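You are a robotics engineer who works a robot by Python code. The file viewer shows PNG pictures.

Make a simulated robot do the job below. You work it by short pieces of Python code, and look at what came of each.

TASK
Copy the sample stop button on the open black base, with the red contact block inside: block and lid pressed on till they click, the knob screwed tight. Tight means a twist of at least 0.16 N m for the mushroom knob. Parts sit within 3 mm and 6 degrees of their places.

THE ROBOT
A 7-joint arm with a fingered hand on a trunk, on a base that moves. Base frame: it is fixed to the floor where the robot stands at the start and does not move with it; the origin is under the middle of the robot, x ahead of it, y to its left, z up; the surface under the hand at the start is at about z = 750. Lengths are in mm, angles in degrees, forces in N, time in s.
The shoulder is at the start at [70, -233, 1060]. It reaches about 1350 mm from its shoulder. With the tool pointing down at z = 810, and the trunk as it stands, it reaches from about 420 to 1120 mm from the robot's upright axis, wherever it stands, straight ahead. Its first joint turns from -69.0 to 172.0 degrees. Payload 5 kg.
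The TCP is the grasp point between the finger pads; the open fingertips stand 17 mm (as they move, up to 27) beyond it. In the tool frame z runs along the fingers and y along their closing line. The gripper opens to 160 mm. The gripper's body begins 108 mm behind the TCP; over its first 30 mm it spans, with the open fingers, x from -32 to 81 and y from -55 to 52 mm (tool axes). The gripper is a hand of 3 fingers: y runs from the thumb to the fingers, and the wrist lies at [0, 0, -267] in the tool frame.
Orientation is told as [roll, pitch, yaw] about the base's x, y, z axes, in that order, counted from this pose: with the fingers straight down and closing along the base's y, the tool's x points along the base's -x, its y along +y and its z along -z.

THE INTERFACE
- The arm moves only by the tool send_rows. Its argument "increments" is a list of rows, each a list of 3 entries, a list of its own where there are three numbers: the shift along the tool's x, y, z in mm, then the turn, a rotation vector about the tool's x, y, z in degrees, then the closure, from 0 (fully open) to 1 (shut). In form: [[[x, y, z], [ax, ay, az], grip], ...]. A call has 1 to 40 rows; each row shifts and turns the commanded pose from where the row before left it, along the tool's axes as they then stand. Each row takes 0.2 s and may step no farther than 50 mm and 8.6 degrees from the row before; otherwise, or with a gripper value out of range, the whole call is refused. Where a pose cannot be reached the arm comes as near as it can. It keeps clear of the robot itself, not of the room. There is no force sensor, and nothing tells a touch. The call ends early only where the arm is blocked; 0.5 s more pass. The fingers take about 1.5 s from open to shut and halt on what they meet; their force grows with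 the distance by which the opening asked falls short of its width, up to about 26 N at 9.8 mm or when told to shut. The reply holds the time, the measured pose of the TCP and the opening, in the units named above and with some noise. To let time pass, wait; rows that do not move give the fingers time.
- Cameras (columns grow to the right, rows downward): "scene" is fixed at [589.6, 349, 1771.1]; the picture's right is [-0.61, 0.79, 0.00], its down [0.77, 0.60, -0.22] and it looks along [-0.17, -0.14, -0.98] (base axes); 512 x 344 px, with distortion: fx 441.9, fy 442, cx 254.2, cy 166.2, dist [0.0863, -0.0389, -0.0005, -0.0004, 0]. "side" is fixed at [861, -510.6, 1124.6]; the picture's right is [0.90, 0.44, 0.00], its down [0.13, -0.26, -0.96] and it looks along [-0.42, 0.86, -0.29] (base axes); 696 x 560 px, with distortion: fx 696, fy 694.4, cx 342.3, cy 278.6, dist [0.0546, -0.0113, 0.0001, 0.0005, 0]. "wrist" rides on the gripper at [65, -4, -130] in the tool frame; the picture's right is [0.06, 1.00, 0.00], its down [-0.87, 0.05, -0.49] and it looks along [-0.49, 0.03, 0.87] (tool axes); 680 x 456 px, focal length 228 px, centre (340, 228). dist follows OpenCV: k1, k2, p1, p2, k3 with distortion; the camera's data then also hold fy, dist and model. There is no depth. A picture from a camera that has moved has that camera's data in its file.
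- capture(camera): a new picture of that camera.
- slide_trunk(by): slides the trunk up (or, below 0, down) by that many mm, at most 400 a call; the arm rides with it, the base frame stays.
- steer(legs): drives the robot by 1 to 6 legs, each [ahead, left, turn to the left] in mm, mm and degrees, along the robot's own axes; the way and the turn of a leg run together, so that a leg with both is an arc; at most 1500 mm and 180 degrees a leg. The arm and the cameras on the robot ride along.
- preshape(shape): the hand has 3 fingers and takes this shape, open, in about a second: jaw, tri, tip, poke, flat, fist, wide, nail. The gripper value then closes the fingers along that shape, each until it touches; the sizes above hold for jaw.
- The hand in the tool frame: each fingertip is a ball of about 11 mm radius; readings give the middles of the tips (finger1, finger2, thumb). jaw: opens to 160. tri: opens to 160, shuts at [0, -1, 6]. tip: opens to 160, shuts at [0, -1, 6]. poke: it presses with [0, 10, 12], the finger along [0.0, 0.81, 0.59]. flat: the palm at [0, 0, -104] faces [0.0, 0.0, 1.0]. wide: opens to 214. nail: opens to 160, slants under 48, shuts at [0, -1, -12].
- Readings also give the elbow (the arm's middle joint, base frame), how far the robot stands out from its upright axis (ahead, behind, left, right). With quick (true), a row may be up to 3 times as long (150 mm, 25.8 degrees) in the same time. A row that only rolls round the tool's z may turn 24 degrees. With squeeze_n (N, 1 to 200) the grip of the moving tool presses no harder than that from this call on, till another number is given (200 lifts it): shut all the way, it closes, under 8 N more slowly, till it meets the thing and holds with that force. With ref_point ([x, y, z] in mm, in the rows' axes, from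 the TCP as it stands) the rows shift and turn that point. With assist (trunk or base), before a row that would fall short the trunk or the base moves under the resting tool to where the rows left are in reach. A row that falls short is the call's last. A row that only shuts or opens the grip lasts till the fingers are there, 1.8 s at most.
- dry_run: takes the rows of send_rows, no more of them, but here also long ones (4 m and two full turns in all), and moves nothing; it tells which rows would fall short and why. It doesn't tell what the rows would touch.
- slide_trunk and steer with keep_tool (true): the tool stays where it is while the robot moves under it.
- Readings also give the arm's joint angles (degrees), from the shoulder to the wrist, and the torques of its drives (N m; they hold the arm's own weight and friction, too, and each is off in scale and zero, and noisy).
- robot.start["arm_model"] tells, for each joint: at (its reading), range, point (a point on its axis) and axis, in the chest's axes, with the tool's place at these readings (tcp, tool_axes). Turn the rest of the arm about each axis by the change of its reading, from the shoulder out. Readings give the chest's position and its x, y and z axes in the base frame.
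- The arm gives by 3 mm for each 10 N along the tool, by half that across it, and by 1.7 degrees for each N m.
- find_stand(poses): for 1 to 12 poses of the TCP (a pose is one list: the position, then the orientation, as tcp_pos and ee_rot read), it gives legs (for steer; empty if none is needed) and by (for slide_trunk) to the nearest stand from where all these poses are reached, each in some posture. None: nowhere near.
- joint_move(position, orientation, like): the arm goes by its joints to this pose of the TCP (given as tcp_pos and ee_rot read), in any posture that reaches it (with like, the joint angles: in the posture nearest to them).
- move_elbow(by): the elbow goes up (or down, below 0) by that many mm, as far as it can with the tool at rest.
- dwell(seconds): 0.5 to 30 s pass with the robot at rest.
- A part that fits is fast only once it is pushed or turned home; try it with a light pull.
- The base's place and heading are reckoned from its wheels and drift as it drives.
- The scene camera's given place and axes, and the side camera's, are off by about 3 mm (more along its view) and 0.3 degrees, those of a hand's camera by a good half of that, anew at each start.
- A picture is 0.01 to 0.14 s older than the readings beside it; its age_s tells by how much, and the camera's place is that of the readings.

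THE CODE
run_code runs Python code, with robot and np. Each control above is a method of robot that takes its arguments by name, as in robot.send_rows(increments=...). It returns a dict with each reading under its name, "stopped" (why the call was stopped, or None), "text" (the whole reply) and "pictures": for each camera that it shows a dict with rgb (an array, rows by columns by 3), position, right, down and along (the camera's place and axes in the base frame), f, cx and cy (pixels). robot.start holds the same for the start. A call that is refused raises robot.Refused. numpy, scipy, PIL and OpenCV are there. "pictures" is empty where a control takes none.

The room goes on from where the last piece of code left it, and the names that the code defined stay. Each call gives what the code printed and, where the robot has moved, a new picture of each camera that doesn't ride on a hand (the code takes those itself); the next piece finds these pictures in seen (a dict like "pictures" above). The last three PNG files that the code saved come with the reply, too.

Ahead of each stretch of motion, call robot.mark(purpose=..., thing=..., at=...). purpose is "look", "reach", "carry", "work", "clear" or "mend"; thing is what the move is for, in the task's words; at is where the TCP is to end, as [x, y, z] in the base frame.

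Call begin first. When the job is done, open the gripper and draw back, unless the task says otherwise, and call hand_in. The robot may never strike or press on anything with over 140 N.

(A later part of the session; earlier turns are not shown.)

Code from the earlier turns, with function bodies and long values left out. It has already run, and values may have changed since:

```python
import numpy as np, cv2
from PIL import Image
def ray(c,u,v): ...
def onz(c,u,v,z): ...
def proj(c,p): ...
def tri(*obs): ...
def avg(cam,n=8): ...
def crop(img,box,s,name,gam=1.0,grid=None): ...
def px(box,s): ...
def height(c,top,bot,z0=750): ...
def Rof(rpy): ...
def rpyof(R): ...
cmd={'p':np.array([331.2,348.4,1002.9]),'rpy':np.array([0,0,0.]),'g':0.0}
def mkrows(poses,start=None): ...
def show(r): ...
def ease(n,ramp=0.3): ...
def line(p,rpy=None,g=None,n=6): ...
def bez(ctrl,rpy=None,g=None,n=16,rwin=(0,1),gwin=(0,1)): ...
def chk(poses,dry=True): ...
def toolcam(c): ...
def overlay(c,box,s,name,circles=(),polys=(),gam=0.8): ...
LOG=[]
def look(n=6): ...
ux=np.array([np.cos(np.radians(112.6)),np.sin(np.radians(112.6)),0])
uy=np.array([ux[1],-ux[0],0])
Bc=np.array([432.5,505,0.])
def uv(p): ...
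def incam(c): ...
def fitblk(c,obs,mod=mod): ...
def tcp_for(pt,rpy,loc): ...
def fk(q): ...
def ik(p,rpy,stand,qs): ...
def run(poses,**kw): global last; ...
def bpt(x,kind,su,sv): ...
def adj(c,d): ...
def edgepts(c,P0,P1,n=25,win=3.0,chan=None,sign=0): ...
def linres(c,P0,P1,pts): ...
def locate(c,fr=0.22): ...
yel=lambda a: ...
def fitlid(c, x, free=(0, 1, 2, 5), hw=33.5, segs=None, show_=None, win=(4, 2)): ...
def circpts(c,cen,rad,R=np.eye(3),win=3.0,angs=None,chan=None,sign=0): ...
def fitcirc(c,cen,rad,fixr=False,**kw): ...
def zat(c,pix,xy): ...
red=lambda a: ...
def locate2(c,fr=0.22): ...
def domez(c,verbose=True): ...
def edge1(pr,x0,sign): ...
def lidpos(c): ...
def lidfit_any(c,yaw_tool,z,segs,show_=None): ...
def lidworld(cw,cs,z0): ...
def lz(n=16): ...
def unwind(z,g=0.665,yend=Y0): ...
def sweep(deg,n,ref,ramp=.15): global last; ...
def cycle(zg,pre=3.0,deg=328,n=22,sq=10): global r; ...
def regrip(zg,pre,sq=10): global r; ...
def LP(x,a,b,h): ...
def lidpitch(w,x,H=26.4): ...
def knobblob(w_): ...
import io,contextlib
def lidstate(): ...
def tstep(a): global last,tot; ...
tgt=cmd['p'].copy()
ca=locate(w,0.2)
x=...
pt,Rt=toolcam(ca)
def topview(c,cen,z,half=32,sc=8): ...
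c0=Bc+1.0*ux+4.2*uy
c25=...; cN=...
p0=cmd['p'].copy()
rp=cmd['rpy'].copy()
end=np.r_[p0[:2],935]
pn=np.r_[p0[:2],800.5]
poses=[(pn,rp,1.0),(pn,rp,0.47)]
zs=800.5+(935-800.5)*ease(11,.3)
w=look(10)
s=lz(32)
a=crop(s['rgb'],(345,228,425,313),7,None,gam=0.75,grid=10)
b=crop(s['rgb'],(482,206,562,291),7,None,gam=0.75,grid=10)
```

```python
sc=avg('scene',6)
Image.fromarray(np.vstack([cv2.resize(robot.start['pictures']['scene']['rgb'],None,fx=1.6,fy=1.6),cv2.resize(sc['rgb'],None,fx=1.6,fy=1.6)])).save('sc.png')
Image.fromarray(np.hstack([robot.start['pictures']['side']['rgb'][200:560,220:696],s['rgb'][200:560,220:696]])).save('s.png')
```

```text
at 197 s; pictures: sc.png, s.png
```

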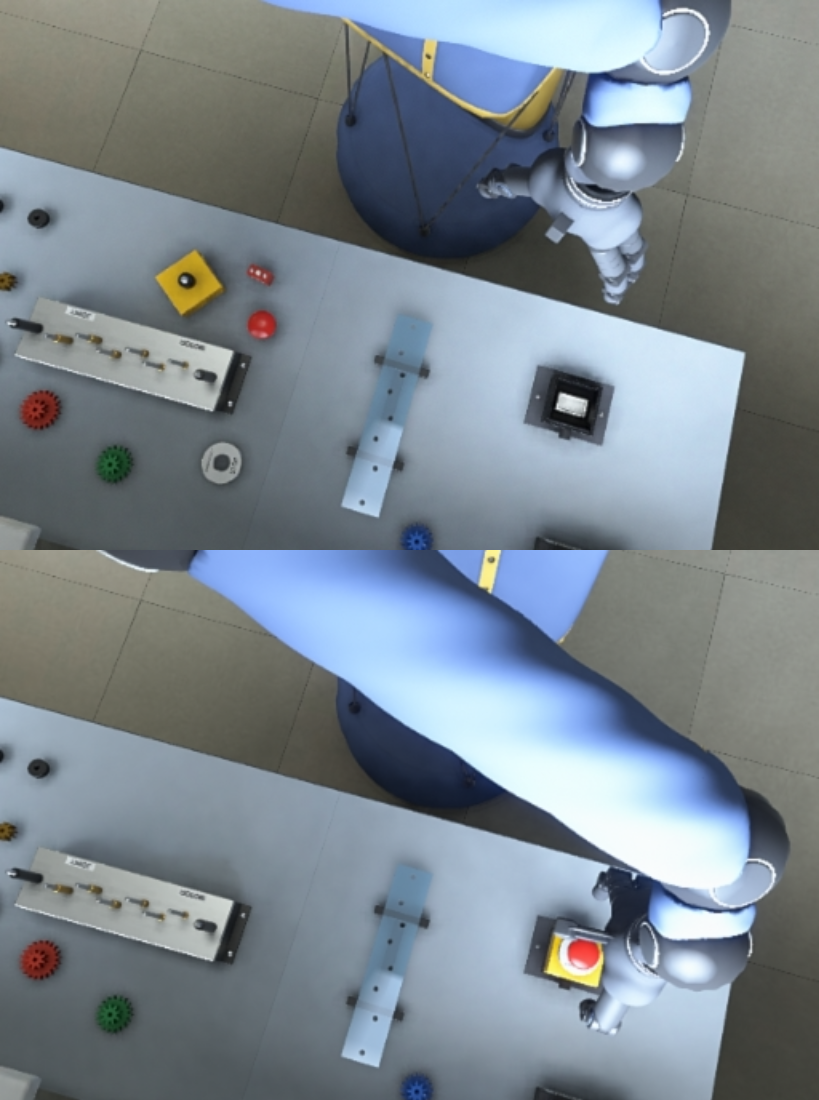

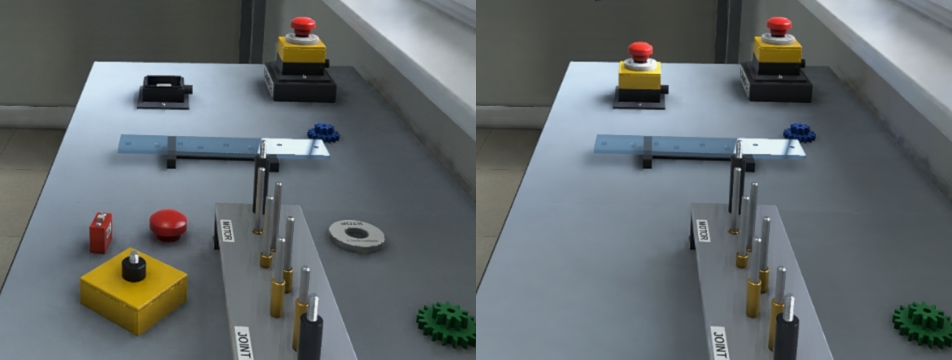

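Request:
hand_in()

```text
Handed in.
```

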